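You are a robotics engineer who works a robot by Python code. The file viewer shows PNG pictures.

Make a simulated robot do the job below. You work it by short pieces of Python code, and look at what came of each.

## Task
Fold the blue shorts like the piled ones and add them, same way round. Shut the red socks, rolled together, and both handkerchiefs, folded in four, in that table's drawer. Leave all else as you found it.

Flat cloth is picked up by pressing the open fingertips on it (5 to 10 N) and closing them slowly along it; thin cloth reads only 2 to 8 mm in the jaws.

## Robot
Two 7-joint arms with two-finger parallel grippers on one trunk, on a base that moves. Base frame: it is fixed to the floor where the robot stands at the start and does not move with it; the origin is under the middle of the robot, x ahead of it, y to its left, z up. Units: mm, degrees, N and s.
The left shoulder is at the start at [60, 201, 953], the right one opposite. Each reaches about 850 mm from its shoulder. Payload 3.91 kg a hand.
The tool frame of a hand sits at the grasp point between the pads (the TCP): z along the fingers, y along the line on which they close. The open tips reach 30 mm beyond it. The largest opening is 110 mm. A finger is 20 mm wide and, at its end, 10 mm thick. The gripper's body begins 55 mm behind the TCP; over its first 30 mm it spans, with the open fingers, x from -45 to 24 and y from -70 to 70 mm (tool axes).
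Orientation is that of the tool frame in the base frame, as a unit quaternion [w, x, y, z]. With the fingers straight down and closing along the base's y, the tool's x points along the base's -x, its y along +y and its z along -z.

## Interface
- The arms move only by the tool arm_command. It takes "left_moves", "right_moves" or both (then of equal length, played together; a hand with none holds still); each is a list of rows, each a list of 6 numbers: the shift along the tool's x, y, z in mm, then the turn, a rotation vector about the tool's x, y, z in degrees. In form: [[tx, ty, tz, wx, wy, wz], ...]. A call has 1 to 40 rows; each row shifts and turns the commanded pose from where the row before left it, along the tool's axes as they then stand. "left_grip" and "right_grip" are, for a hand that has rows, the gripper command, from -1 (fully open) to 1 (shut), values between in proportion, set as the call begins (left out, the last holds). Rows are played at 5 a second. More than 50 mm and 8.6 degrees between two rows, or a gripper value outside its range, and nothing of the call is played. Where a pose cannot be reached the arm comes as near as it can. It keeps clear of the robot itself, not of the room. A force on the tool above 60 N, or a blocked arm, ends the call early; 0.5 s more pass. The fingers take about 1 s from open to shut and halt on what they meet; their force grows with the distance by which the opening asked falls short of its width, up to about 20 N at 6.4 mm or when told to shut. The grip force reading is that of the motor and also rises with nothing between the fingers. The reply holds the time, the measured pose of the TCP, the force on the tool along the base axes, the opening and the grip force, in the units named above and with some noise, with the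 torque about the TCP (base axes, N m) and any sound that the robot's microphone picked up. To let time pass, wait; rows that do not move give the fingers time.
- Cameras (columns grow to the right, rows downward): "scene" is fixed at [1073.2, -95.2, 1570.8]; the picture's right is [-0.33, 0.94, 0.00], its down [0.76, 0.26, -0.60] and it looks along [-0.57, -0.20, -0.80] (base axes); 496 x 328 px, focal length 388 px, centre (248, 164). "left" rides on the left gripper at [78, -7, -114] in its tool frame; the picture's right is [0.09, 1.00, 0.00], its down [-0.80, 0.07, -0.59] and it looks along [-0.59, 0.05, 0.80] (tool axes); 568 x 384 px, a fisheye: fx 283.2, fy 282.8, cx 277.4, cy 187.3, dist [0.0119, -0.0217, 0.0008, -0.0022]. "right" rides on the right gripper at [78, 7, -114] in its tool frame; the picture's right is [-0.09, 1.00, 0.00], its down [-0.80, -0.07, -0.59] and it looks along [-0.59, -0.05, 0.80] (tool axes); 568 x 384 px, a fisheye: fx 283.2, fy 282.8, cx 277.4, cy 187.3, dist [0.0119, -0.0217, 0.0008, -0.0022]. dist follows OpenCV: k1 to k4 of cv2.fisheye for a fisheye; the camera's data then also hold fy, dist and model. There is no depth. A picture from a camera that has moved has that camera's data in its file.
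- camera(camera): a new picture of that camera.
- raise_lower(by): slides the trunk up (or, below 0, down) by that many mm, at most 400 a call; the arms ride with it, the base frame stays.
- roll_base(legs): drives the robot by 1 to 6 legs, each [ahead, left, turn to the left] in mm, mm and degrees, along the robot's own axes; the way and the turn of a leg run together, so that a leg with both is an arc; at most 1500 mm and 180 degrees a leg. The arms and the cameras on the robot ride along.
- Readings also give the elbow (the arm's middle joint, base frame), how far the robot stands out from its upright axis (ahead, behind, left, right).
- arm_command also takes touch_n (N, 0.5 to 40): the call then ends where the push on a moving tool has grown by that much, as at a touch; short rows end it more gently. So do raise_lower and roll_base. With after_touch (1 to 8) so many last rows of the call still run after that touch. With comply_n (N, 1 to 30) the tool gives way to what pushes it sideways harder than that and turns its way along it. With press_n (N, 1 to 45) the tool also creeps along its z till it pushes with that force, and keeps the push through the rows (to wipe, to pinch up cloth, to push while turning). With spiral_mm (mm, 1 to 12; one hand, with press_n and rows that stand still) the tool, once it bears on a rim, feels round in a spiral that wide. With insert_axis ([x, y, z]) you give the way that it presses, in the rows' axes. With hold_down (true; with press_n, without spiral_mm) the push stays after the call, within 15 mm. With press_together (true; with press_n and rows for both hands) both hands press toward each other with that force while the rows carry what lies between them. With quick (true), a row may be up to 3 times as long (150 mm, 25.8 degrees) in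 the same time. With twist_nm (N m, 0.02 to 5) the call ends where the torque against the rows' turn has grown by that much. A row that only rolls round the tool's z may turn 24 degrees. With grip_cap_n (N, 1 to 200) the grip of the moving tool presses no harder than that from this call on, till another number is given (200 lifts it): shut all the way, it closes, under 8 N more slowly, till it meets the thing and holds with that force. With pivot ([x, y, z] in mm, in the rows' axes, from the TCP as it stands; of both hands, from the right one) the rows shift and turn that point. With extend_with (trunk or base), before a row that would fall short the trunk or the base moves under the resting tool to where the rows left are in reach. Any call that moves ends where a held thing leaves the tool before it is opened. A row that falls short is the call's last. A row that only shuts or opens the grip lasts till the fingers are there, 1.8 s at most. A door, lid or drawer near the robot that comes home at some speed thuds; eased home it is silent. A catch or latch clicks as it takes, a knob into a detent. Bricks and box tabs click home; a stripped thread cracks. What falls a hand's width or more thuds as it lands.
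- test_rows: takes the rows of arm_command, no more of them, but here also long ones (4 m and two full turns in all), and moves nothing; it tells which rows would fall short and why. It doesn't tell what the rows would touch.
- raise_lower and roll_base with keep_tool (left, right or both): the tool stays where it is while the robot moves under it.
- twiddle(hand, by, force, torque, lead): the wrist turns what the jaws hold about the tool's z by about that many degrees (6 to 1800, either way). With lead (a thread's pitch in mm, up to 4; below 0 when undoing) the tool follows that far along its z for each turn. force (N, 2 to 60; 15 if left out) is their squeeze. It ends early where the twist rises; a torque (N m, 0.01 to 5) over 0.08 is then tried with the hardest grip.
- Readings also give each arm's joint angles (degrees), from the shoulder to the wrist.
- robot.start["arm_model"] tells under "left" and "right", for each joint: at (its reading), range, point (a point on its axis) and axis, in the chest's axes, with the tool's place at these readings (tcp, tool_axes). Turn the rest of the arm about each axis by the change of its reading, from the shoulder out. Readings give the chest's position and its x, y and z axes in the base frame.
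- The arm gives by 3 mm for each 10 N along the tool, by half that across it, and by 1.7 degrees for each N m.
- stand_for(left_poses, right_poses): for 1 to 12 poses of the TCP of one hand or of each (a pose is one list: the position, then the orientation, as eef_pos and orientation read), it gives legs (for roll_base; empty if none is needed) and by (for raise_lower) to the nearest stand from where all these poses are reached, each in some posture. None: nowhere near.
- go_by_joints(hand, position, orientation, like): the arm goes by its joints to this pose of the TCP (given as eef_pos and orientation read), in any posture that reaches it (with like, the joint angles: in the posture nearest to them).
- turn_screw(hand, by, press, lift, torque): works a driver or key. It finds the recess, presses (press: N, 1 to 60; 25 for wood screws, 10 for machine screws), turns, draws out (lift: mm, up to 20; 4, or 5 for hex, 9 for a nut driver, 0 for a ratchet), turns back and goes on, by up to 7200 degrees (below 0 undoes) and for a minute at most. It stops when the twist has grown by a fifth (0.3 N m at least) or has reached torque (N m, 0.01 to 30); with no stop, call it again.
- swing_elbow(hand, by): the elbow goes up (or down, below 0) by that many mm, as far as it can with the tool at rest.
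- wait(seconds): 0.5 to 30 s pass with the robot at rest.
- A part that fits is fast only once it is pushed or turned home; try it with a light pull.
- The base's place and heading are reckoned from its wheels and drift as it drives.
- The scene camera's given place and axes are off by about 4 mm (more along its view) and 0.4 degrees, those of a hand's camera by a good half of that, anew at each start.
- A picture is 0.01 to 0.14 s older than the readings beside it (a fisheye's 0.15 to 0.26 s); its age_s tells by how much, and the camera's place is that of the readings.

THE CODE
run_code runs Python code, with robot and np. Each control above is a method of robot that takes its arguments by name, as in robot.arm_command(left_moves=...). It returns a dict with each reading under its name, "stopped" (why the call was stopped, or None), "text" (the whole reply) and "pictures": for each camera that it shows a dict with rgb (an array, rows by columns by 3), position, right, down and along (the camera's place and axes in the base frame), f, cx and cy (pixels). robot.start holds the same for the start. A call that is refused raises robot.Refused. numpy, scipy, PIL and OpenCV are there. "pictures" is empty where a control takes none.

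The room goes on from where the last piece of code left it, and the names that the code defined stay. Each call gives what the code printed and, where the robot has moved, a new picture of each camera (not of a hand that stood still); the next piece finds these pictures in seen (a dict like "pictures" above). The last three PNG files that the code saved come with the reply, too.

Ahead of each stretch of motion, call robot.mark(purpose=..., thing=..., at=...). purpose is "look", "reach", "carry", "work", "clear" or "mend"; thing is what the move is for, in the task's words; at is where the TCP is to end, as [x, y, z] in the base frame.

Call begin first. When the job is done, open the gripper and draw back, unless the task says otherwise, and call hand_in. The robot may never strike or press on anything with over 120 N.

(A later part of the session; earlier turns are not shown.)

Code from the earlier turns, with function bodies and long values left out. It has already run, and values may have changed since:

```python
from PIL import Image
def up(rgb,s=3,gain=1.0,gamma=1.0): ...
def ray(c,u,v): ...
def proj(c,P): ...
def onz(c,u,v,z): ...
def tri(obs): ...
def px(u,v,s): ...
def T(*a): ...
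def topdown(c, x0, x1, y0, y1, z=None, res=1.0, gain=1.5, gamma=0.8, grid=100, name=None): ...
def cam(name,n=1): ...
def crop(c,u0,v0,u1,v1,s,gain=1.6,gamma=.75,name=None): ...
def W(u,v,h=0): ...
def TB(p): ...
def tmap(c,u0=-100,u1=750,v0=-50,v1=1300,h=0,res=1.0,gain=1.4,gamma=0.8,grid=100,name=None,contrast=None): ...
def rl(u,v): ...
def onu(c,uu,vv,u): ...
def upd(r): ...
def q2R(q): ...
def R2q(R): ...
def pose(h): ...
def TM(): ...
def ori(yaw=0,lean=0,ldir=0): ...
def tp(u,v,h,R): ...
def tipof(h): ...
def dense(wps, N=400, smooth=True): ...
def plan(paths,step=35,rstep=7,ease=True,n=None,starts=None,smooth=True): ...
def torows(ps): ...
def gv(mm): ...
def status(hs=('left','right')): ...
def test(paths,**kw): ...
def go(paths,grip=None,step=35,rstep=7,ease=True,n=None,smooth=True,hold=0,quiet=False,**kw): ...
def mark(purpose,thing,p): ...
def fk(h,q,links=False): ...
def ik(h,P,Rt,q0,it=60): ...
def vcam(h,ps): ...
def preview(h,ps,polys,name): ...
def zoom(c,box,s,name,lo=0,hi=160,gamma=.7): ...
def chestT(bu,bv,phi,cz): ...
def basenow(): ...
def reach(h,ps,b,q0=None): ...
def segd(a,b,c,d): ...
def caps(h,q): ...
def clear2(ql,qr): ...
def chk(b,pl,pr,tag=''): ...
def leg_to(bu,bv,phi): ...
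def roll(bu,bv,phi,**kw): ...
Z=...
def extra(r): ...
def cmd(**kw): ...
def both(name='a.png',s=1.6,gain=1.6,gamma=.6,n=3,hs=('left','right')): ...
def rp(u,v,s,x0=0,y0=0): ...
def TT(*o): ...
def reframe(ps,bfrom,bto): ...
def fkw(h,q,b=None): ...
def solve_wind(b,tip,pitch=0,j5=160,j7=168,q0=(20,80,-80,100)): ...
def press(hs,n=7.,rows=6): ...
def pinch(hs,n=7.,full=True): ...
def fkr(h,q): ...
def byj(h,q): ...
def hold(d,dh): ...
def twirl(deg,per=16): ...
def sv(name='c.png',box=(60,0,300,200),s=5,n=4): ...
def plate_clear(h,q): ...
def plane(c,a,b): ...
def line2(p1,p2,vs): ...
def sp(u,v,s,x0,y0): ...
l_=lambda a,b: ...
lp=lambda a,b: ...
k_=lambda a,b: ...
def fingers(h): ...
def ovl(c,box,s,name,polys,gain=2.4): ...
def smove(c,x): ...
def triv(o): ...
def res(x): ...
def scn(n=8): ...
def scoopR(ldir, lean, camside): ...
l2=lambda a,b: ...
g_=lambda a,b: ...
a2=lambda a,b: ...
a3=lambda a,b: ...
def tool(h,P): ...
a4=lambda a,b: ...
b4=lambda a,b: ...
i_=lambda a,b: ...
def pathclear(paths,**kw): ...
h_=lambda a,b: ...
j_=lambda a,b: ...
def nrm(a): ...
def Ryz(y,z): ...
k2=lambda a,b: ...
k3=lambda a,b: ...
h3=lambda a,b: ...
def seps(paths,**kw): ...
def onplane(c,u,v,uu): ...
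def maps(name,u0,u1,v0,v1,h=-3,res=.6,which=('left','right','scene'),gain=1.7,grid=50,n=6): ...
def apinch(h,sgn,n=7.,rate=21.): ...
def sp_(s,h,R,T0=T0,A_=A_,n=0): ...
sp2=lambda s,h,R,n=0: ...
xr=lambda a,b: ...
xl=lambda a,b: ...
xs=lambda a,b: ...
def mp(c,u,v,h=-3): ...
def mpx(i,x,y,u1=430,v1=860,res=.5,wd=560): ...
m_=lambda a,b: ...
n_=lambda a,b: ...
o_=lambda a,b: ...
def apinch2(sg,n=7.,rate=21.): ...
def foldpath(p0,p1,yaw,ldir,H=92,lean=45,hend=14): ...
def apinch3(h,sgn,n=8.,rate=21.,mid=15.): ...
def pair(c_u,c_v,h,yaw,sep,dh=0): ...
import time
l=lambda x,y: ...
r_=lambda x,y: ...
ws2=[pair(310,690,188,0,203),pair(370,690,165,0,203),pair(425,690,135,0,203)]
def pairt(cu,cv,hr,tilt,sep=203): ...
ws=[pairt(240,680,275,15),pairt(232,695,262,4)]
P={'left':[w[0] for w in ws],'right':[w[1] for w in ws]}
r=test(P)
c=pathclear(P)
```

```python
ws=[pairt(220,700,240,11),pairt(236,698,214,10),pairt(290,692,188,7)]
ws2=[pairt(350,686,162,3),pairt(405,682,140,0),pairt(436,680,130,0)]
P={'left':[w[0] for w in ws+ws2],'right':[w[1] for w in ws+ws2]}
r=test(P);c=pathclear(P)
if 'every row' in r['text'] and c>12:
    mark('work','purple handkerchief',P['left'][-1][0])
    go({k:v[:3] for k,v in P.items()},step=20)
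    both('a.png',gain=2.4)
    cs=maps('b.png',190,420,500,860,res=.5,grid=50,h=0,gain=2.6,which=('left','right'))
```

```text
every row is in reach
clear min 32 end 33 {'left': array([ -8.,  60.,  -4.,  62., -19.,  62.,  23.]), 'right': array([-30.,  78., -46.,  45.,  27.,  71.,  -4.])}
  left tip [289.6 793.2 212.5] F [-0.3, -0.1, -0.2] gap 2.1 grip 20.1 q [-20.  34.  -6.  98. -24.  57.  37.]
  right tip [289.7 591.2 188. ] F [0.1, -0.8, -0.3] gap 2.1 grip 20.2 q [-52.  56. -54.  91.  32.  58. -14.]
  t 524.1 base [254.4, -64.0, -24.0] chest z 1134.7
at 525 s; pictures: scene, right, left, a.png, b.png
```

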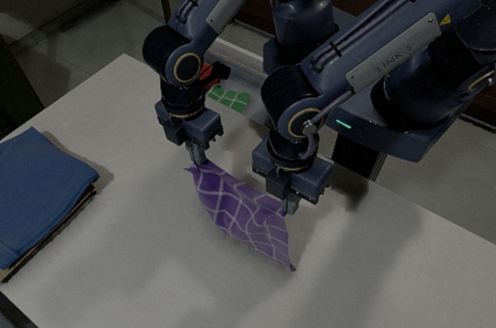

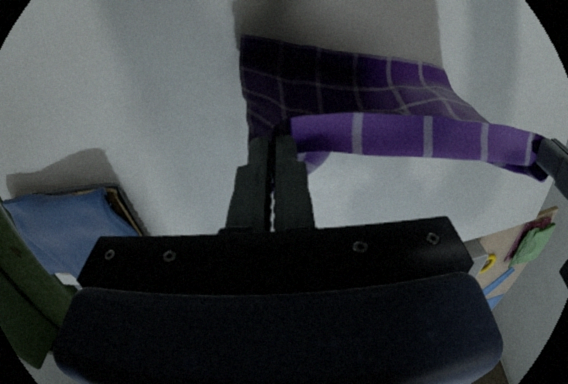

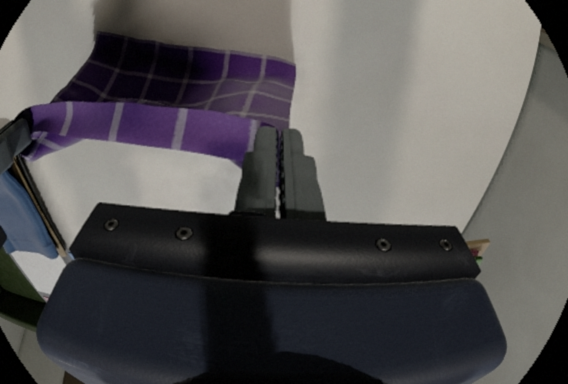

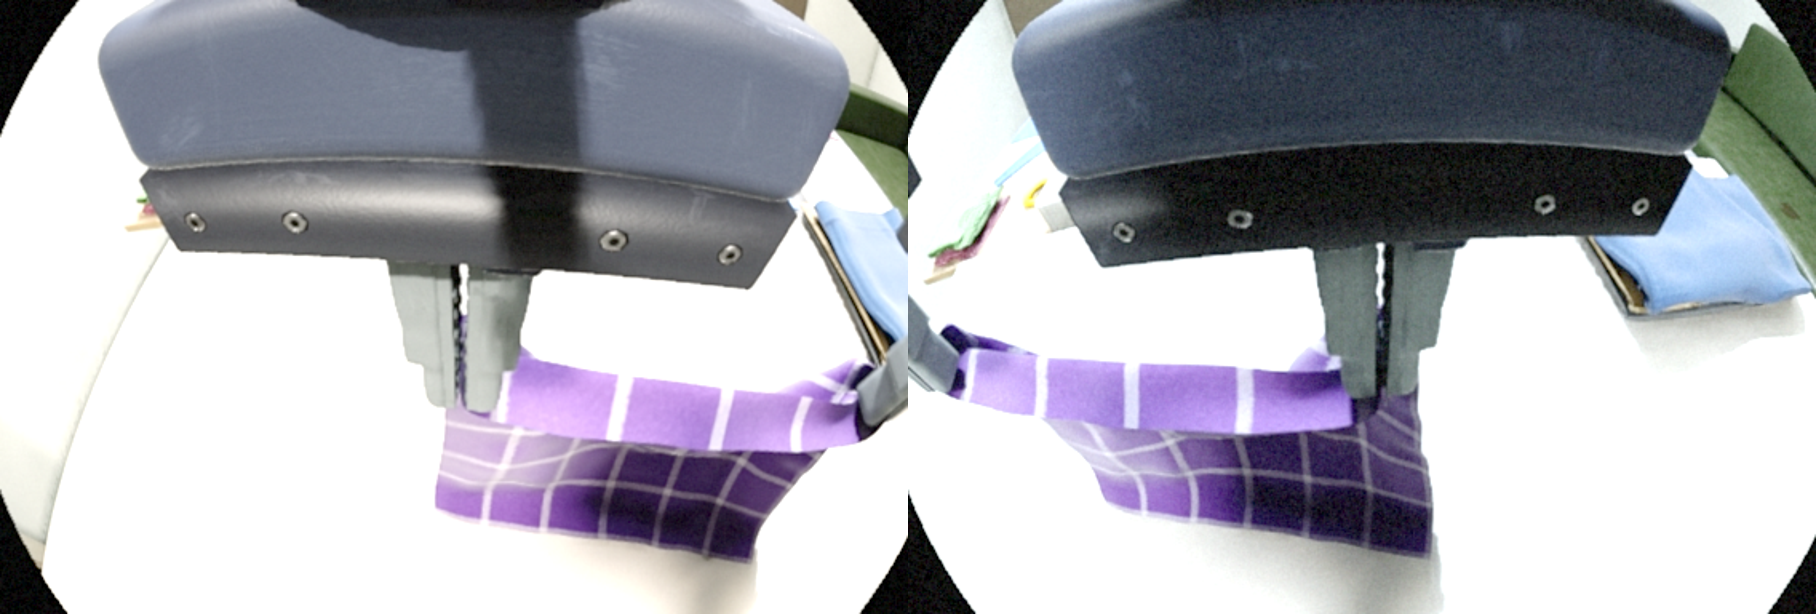

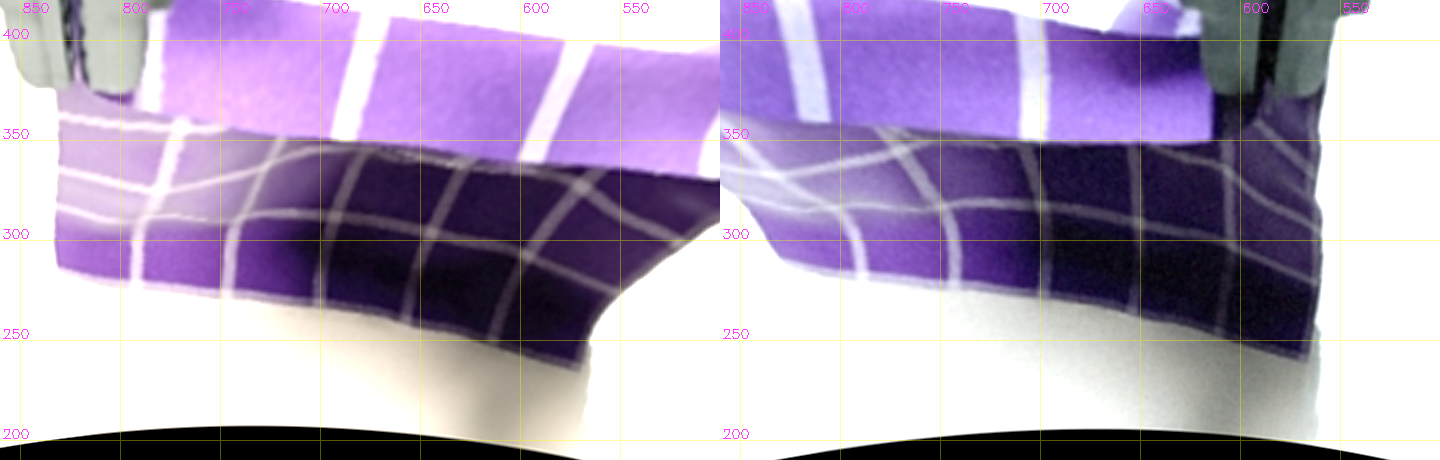

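```python
def pairy(cu,cv,h,yaw,dh=0,sep=203):
    d=np.array([-np.sin(np.radians(yaw)),np.cos(np.radians(yaw))])*np.sqrt(sep**2-dh**2)/2
    return tp(cu+d[0],cv+d[1],h+dh,ori(yaw)),tp(cu-d[0],cv-d[1],h,ori(yaw))
ws=[pairy(345,690,162,-5,12),pairy(402,686,130,-8.5,2),pairy(368,691,118,-9),pairy(328,698,95,-9)]
P={'left':[w[0] for w in ws],'right':[w[1] for w in ws]}
r=test(P);c=pathclear(P)
if 'every row' in r['text'] and c>12:
    go({k:v[:2] for k,v in P.items()},step=20,quiet=True)
    cs0=maps('c.png',190,440,500,860,res=.6,grid=50,h=-2,gain=2.4,n=3)
    go({k:v[2:] for k,v in P.items()},step=20)
    both('a.png',gain=2.4)
    cs=maps('b.png',190,440,500,860,res=.6,grid=50,h=-2,gain=2.4)
```

```text
every row is in reach
clear min 33 end 33 {'left': array([ -8.,  51.,  -5.,  89., -24.,  44.,  22.]), 'right': array([-45.,  69., -47.,  85.,  33.,  49.,  -3.])}
  left tip [343.8 798.4  95.2] F [-0.1, -0.1, -0.1] gap 2.1 grip 19.8 q [ -8.  50.  -3.  90. -26.  44.  23.]
  right tip [313.1 597.   94.3] F [0.2, -0.8, -0.3] gap 2.1 grip 20.1 q [-48.  70. -51.  86.  38.  50.  -6.]
  t 529.4 base [254.4, -64.0, -24.0] chest z 1133.7
at 530 s; pictures: scene, right, left, c.png, a.png, b.png
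```

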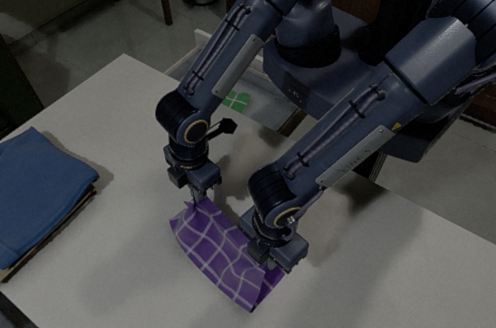

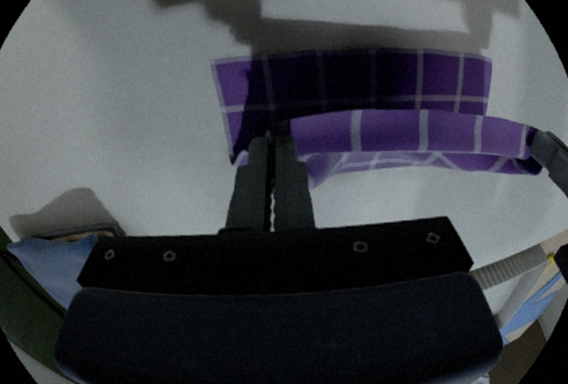

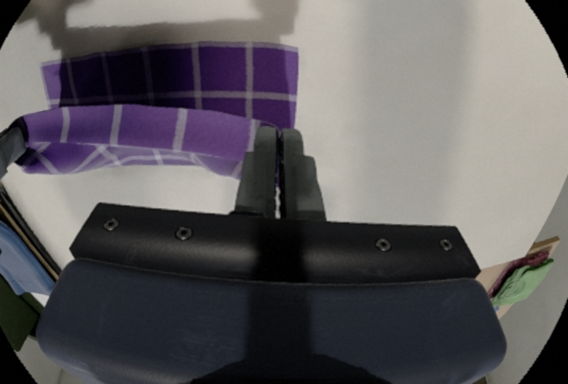

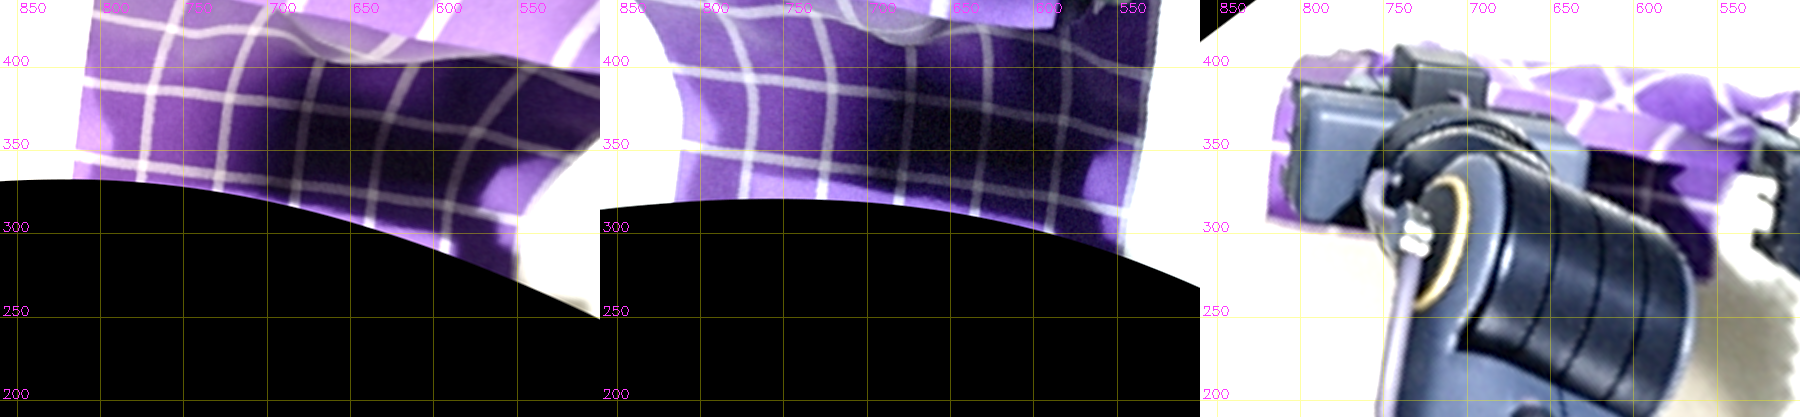

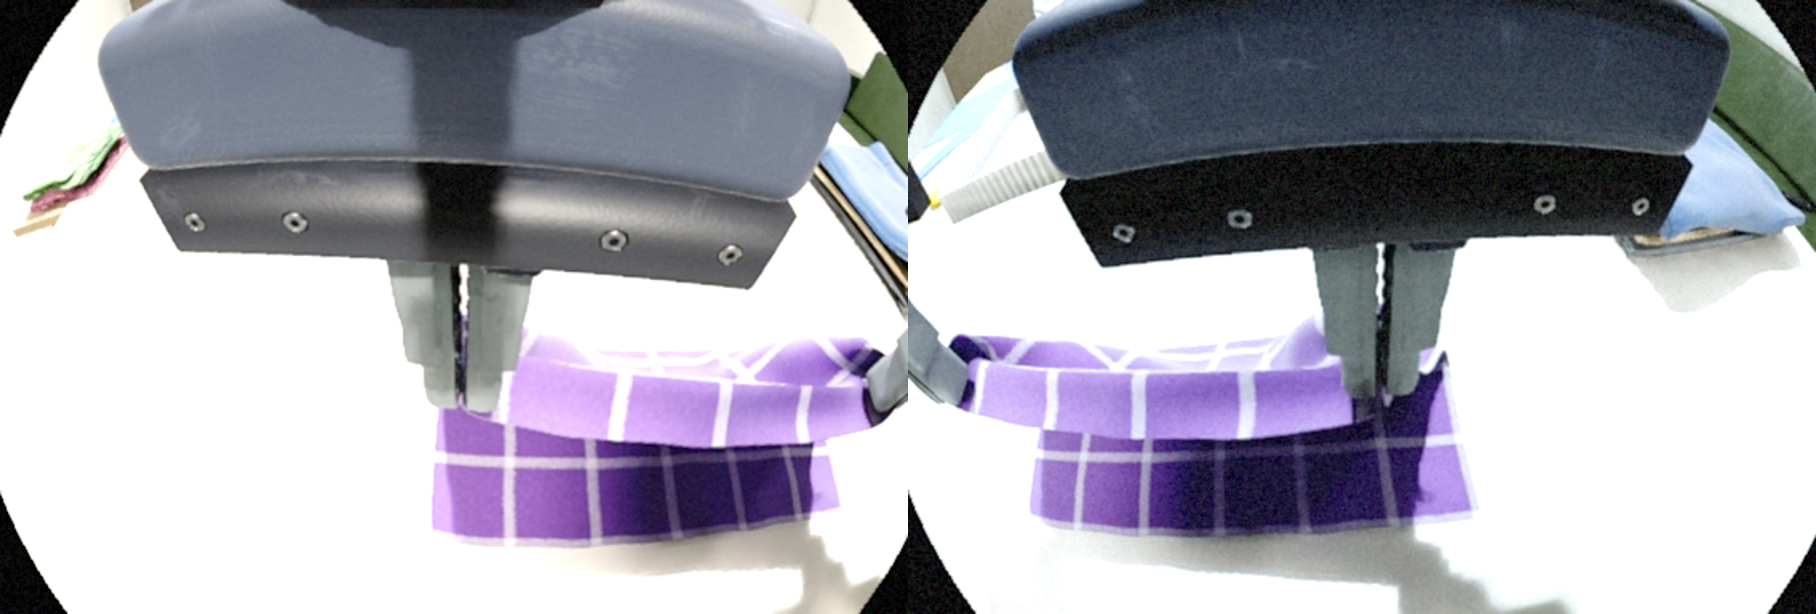

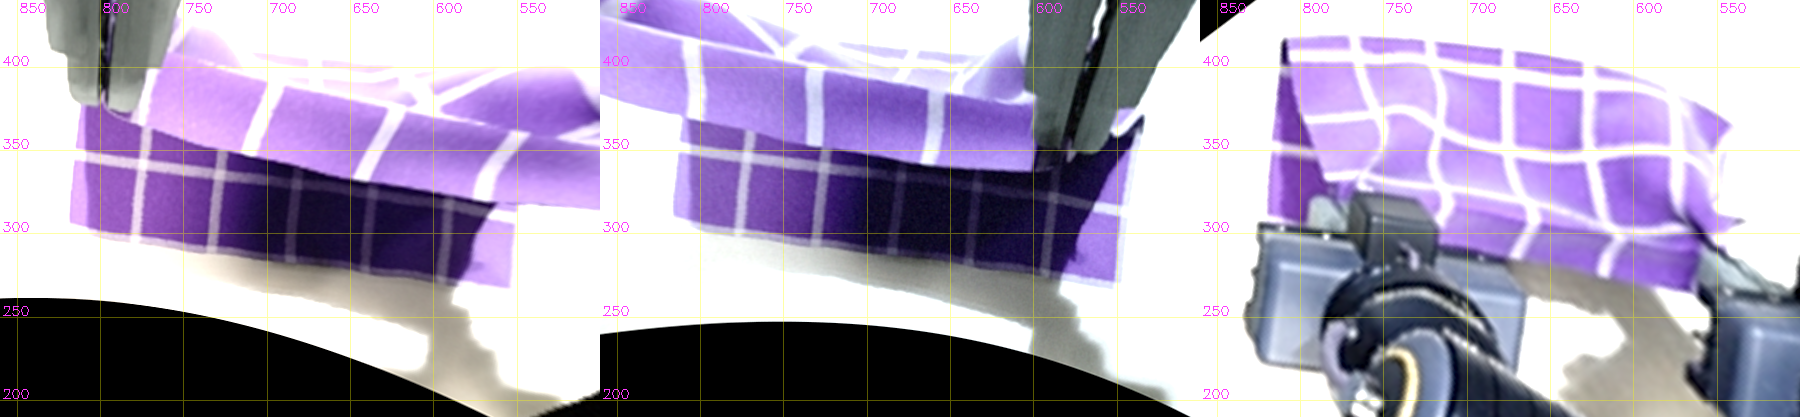

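```python
RL=ori(-8)
P={'left':[tp(326,791,62,RL),tp(313,790,26,RL),tp(309,790,6,RL)],'right':[tp(300,589.5,62,RL),tp(290,588.5,26,RL),tp(286,588.5,6,RL)]}
seps(P)
mark('work','purple handkerchief',P['left'][-1][0])
go(P,step=18)
both('a.png',gain=2.2)
cs=maps('b.png',220,460,500,860,res=.6,grid=50,h=0,gain=2.0)
```

```text
sep [204, 203, 203, 203, 203]
  left tip [309.6 789.9   5.6] F [-0.2, 0.0, -0.5] gap 2.1 grip 20.0 q [ -9.  60.  -8.  95. -28.  29.  30.]
  right tip [286.  589.4   5.3] F [0.5, -0.6, -0.3] gap 2.1 grip 19.7 q [-42.  76. -44.  90.  43.  36. -13.]
  t 531.5 base [254.5, -64.0, -24.0] chest z 1134.0
at 531 s; pictures: scene, right, left, a.png, b.png
```

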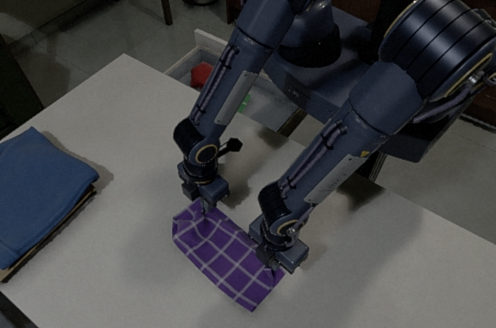

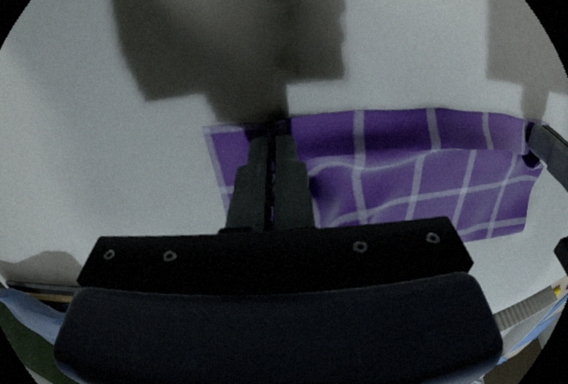

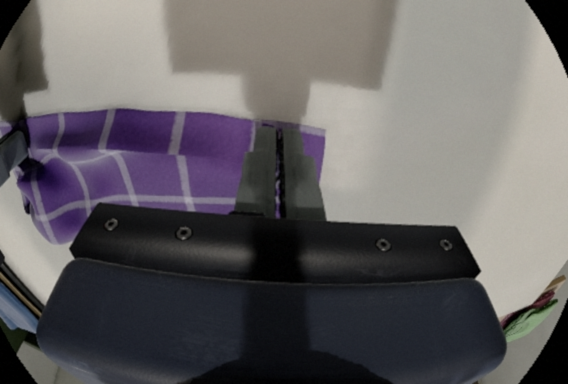

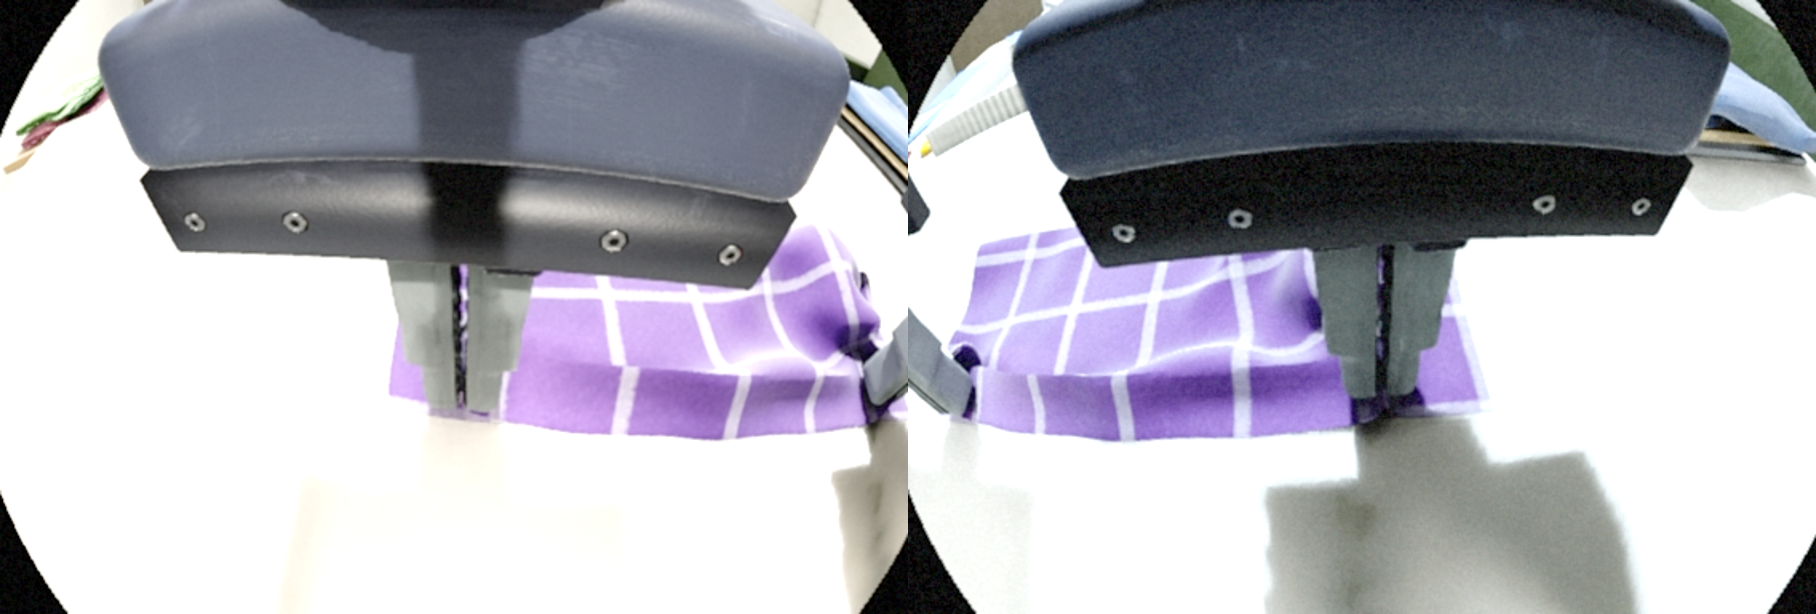

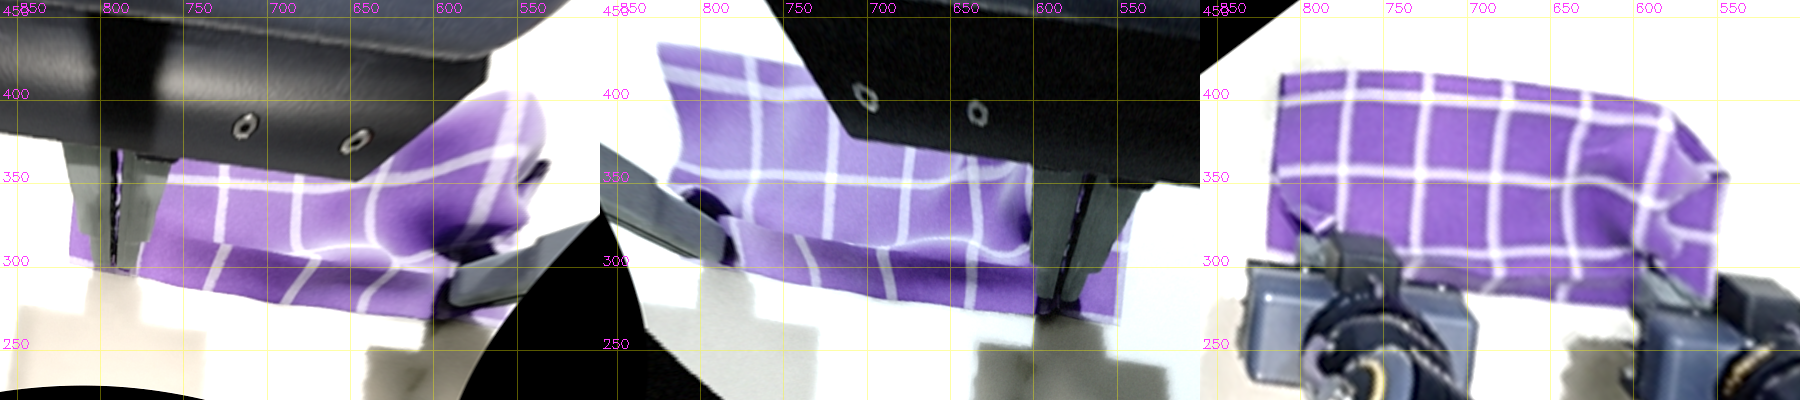

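```python
S=scn(16)
crop(S,160,190,290,320,8,gain=2.4,gamma=.75,name='c.png')
L=cam('left',10)
Image.fromarray(np.array(up(L['rgb'][::-1,::-1][130:290,400:568],7,1.8,.7))).save('a.png')
```

```text
at 531 s; pictures: c.png, a.png
```

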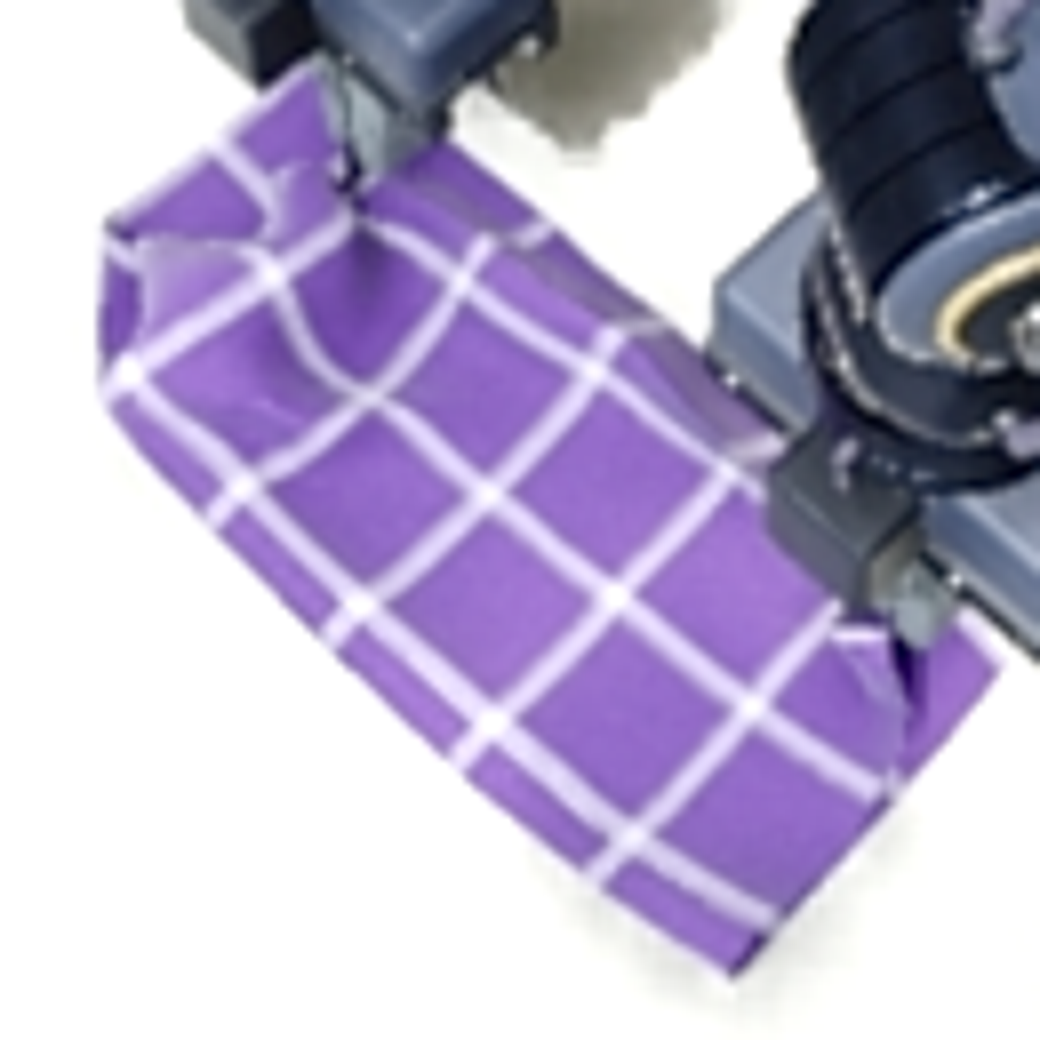

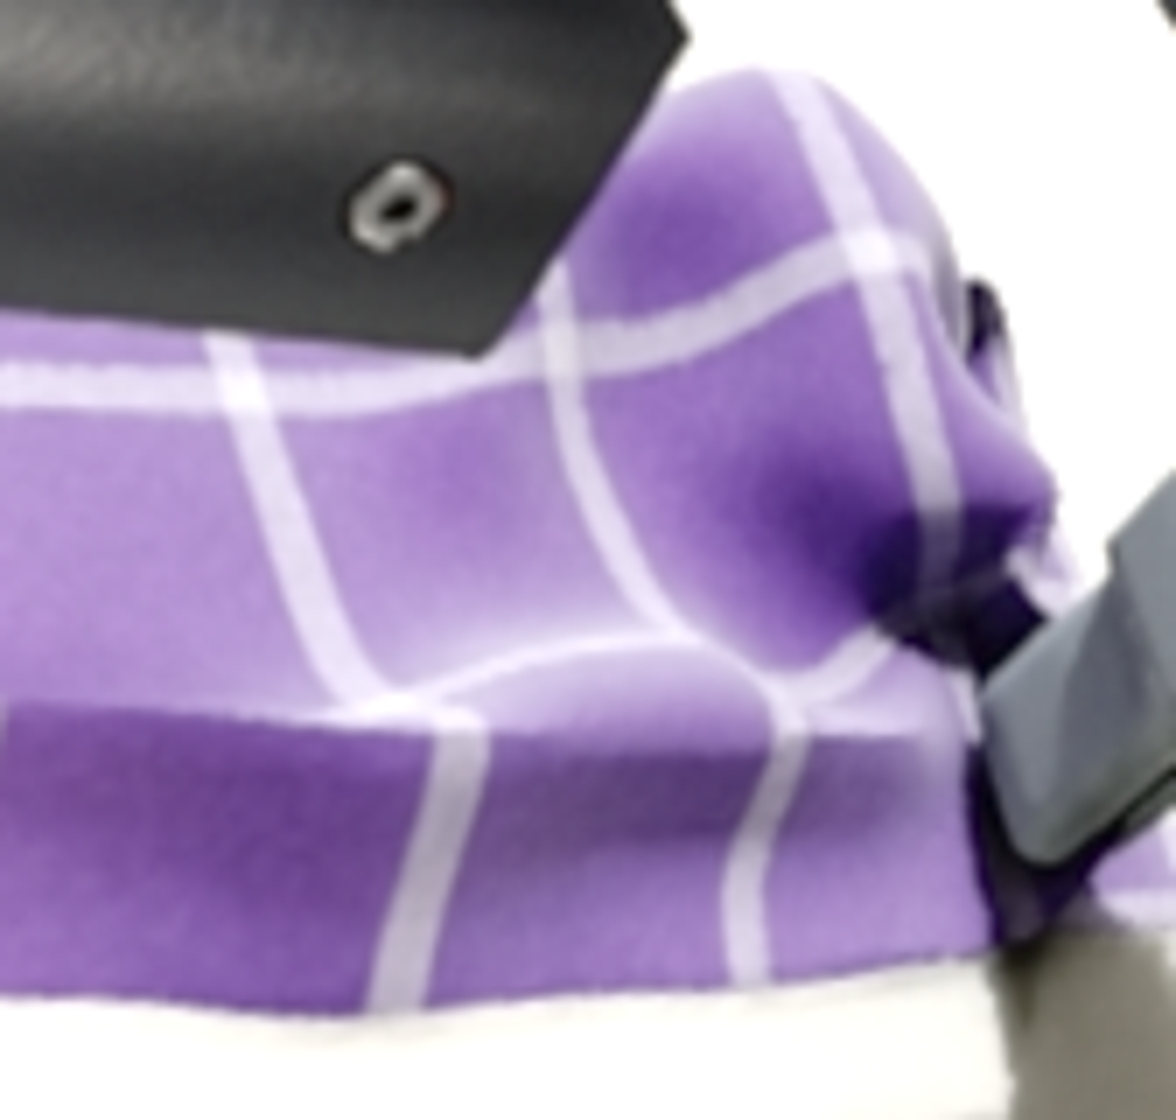

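```python
P={'left':[tp(287,793,4,RL)],'right':[tp(260,592,1,RL)]}
seps(P)
mark('mend','purple handkerchief',P['right'][-1][0])
go(P,step=9)
both('a.png',gain=2.2)
S=scn(12)
crop(S,160,180,300,320,7,gain=2.4,gamma=.75,name='c.png')
cs=maps('b.png',220,460,500,860,res=.6,grid=50,h=0,gain=2.0)
```

```text
sep [202, 203]
  left tip [286.6 793.    4.2] F [0.0, -0.1, -0.4] gap 2.1 grip 20.4 q [-11.  59.  -9. 100. -29.  26.  32.]
  right tip [260.1 592.2   1.9] F [0.3, -1.1, 0.7] gap 2.1 grip 20.7 q [-43.  75. -42.  96.  44.  33. -14.]
  t 532.9 base [254.5, -64.0, -24.0] chest z 1133.8
at 533 s; pictures: scene, right, left, a.png, c.png, b.png
```

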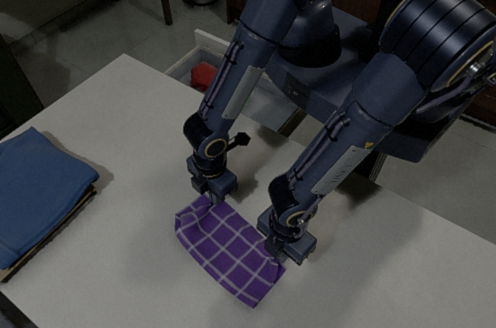

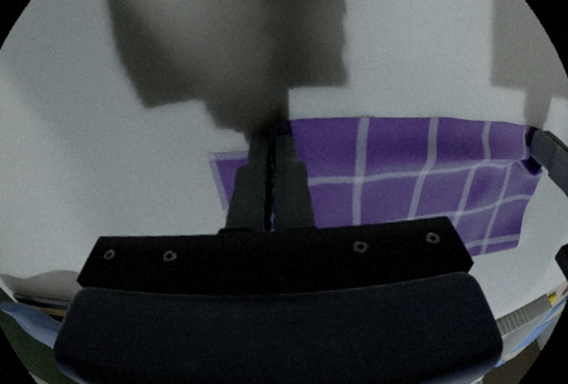

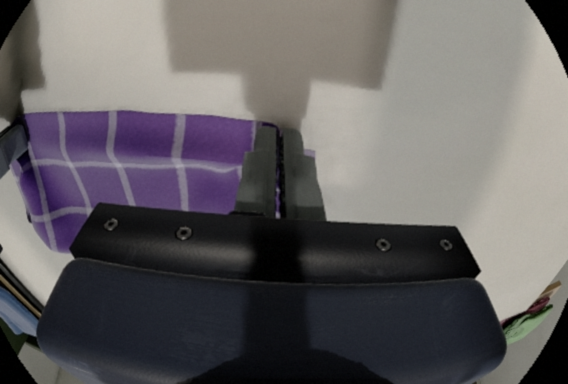

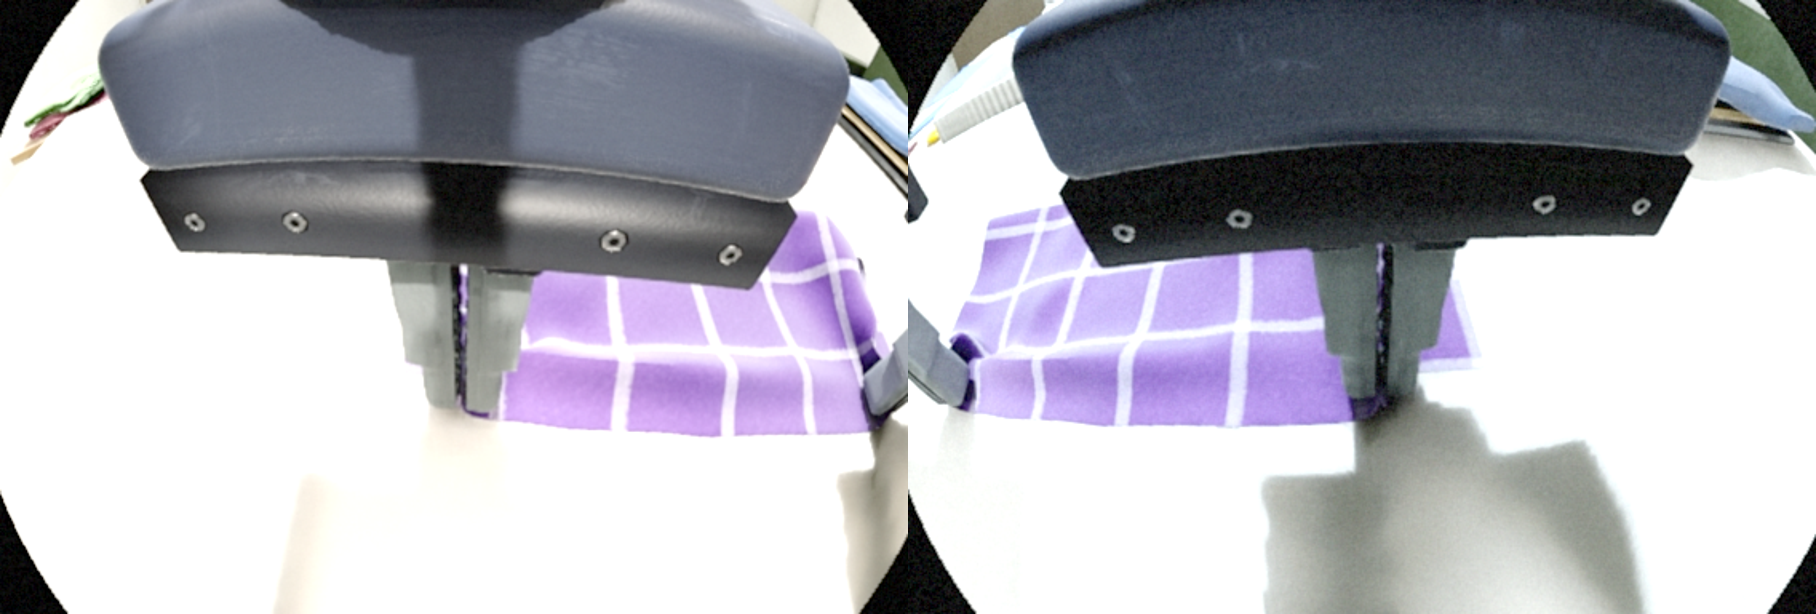

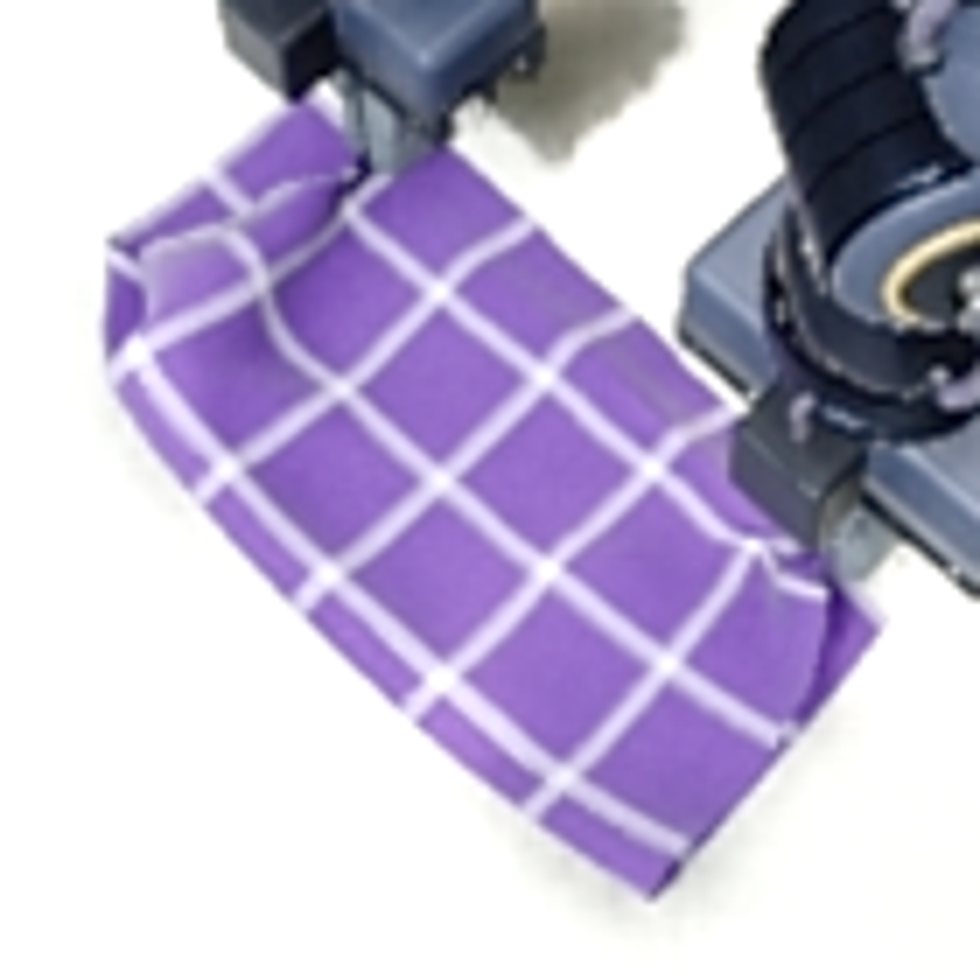

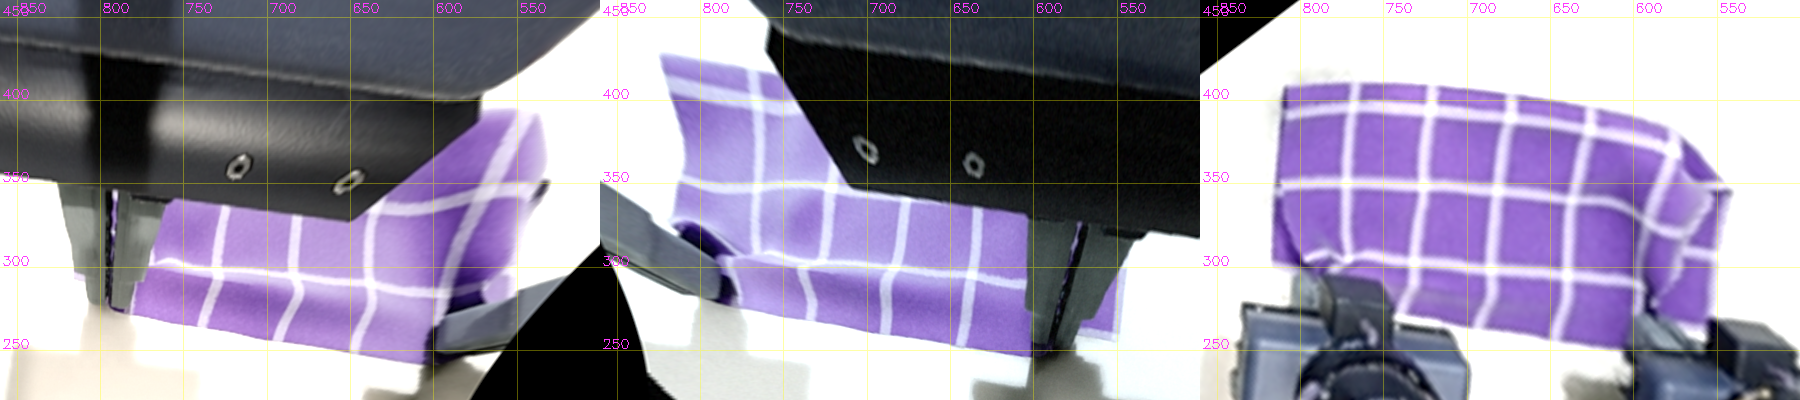

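```python
cmd(right_moves=[[0,-4,0,0,0,0],[0,-6,0,0,0,0],[0,-5,0,0,0,0],Z],right_grip=gv(34),grip_cap_n=200);status(['right'])
c=cam('right',6);a=np.array(up(c['rgb'][::-1,::-1][130:330,200:400],4,2.4,.6))
t=tipof('right')
go({'right':[tp(t[0]-2.5-5,t[1]-20,1,RL)]},n=5)
c=cam('right',6);b=np.array(up(c['rgb'][::-1,::-1][130:330,200:400],4,2.4,.6))
Image.fromarray(np.hstack([a,b])).save('a.png')
S=scn(12)
crop(S,160,180,250,270,10,gain=2.4,gamma=.75,name='c.png')
```

```text
right tip [257.6 577.3   1.5] F [0.4, -1.0, -0.2] gap 34.3 grip 0.0 q [-41.  74. -42.  97.  43.  32. -16.]
  t 533.9 base [254.4, -64.0, -24.0] chest z 1133.8
  right tip [250.6 556.8   0.6] F [0.4, -0.7, -0.4] gap 34.3 grip 0.2 q [-39.  72. -41.  99.  43.  29. -19.]
  t 535.4 base [254.5, -64.0, -24.0] chest z 1133.8
at 535 s; pictures: scene, right, a.png, c.png
```

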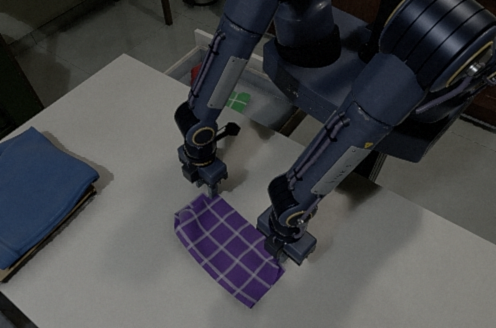

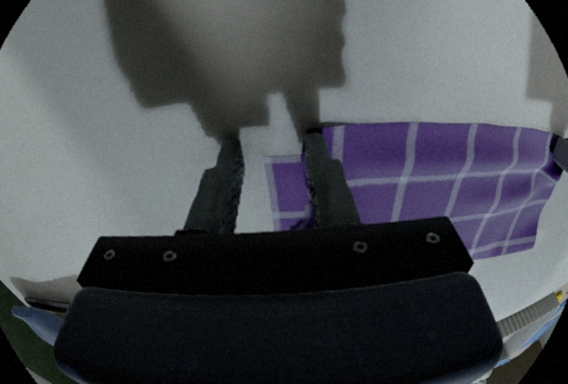

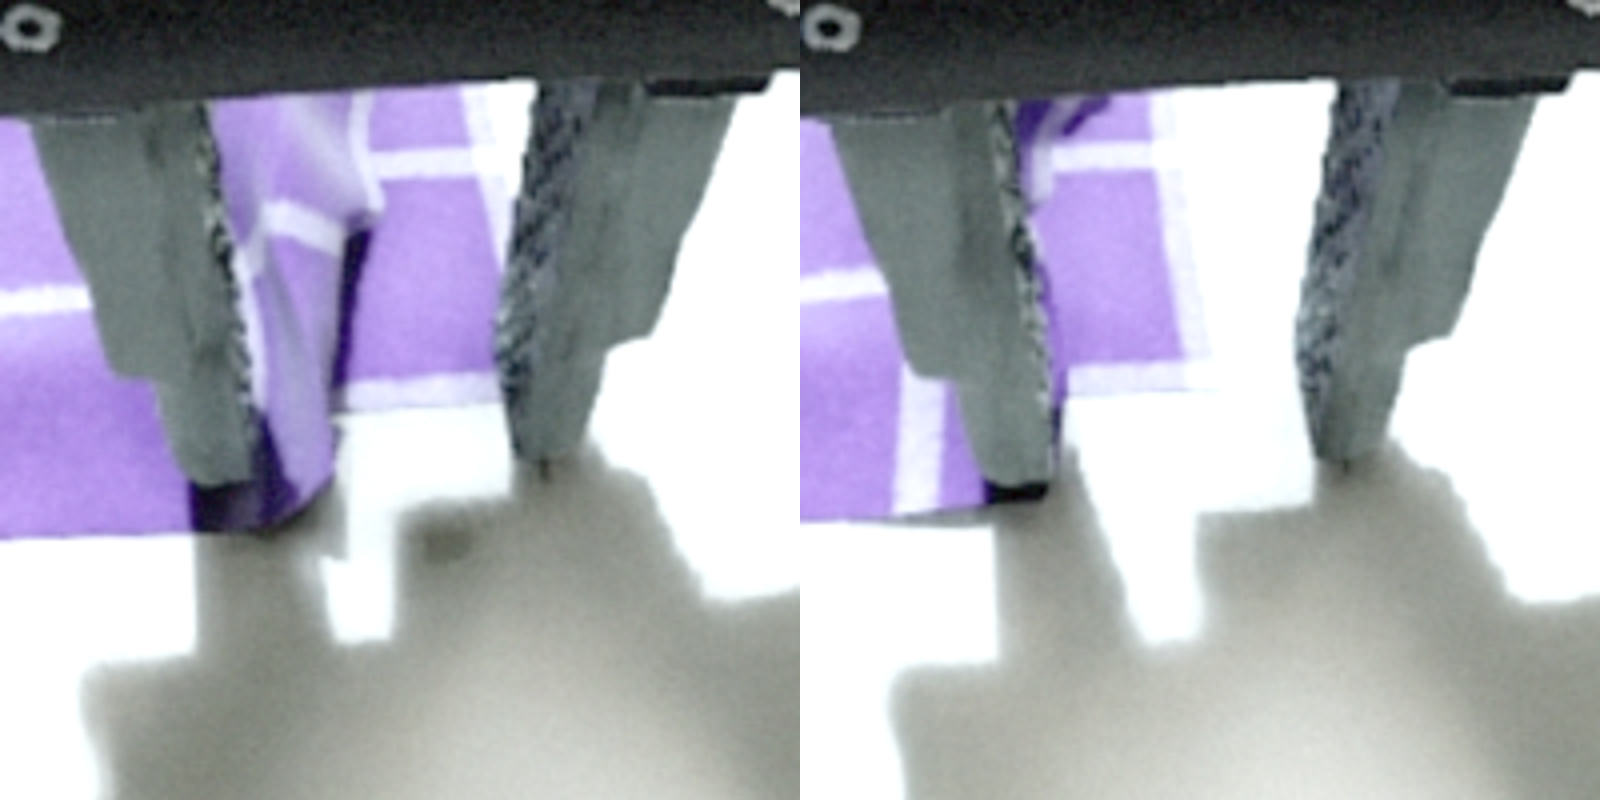

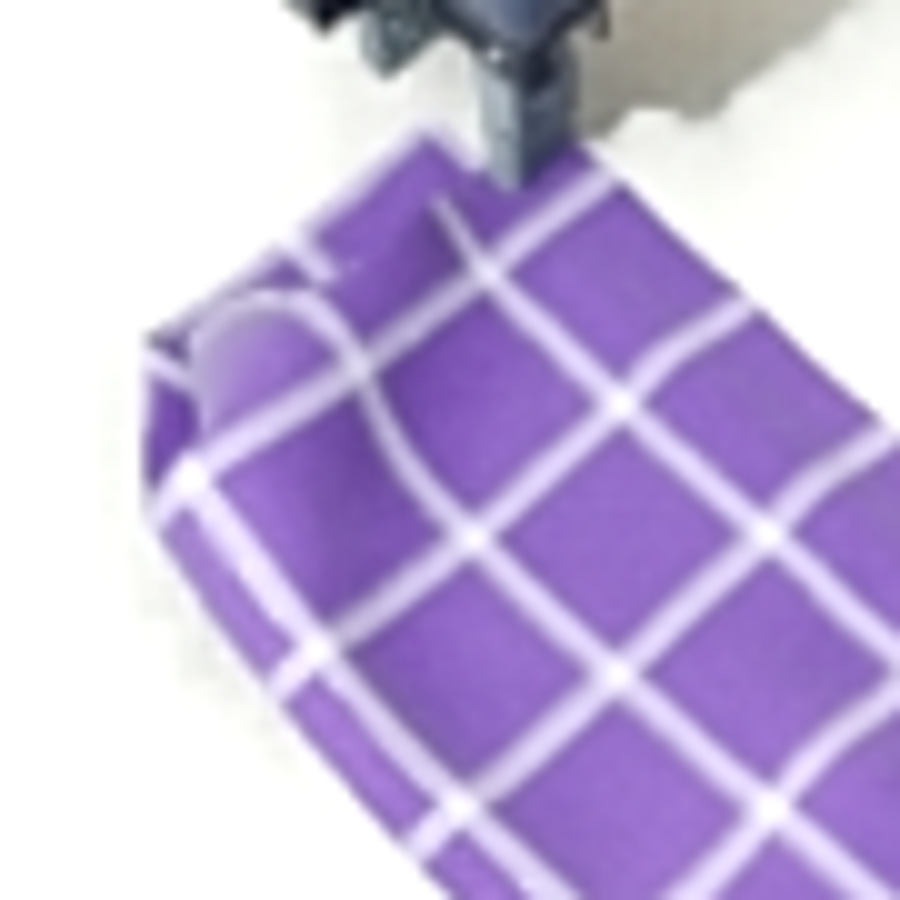

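```python
mark('mend','purple handkerchief',tp(252,612,28,RL)[0])
P={'right':[tp(250,558,16,RL),tp(248,585,32,RL),tp(250,612,32,RL)]}
pathclear(P)
go(P,step=16)
R_=cam('right',8);S=scn(12);L=cam('left',8)
Image.fromarray(np.hstack([np.array(up(R_['rgb'][::-1,::-1][130:330,220:420],4.5,2.2,.6)),np.array(up(L['rgb'][::-1,::-1][150:300,418:568],6,1.8,.6))])).save('a.png')
crop(S,160,180,250,270,10,gain=2.4,gamma=.75,name='c.png')
Image.fromarray(np.hstack([tmap(c,220,400,510,680,h=0,res=.3,grid=20,gain=g) for c,g in ((R_,2.0),(S,2.4))])).save('b.png')
```

```text
clear min 17 end 17 {'left': array([-11.,  59.,  -9., 100., -29.,  26.,  32.]), 'right': array([-48.,  72., -42.,  97.,  41.,  35.,  -9.])}
  right tip [249.6 612.7  32.7] F [0.1, -1.1, -0.5] gap 34.3 grip 0.1 q [-49.  72. -44.  99.  43.  35. -11.]
  t 537.0 base [254.5, -64.0, -24.0] chest z 1134.2
at 537 s; pictures: scene, right, a.png, c.png, b.png
```

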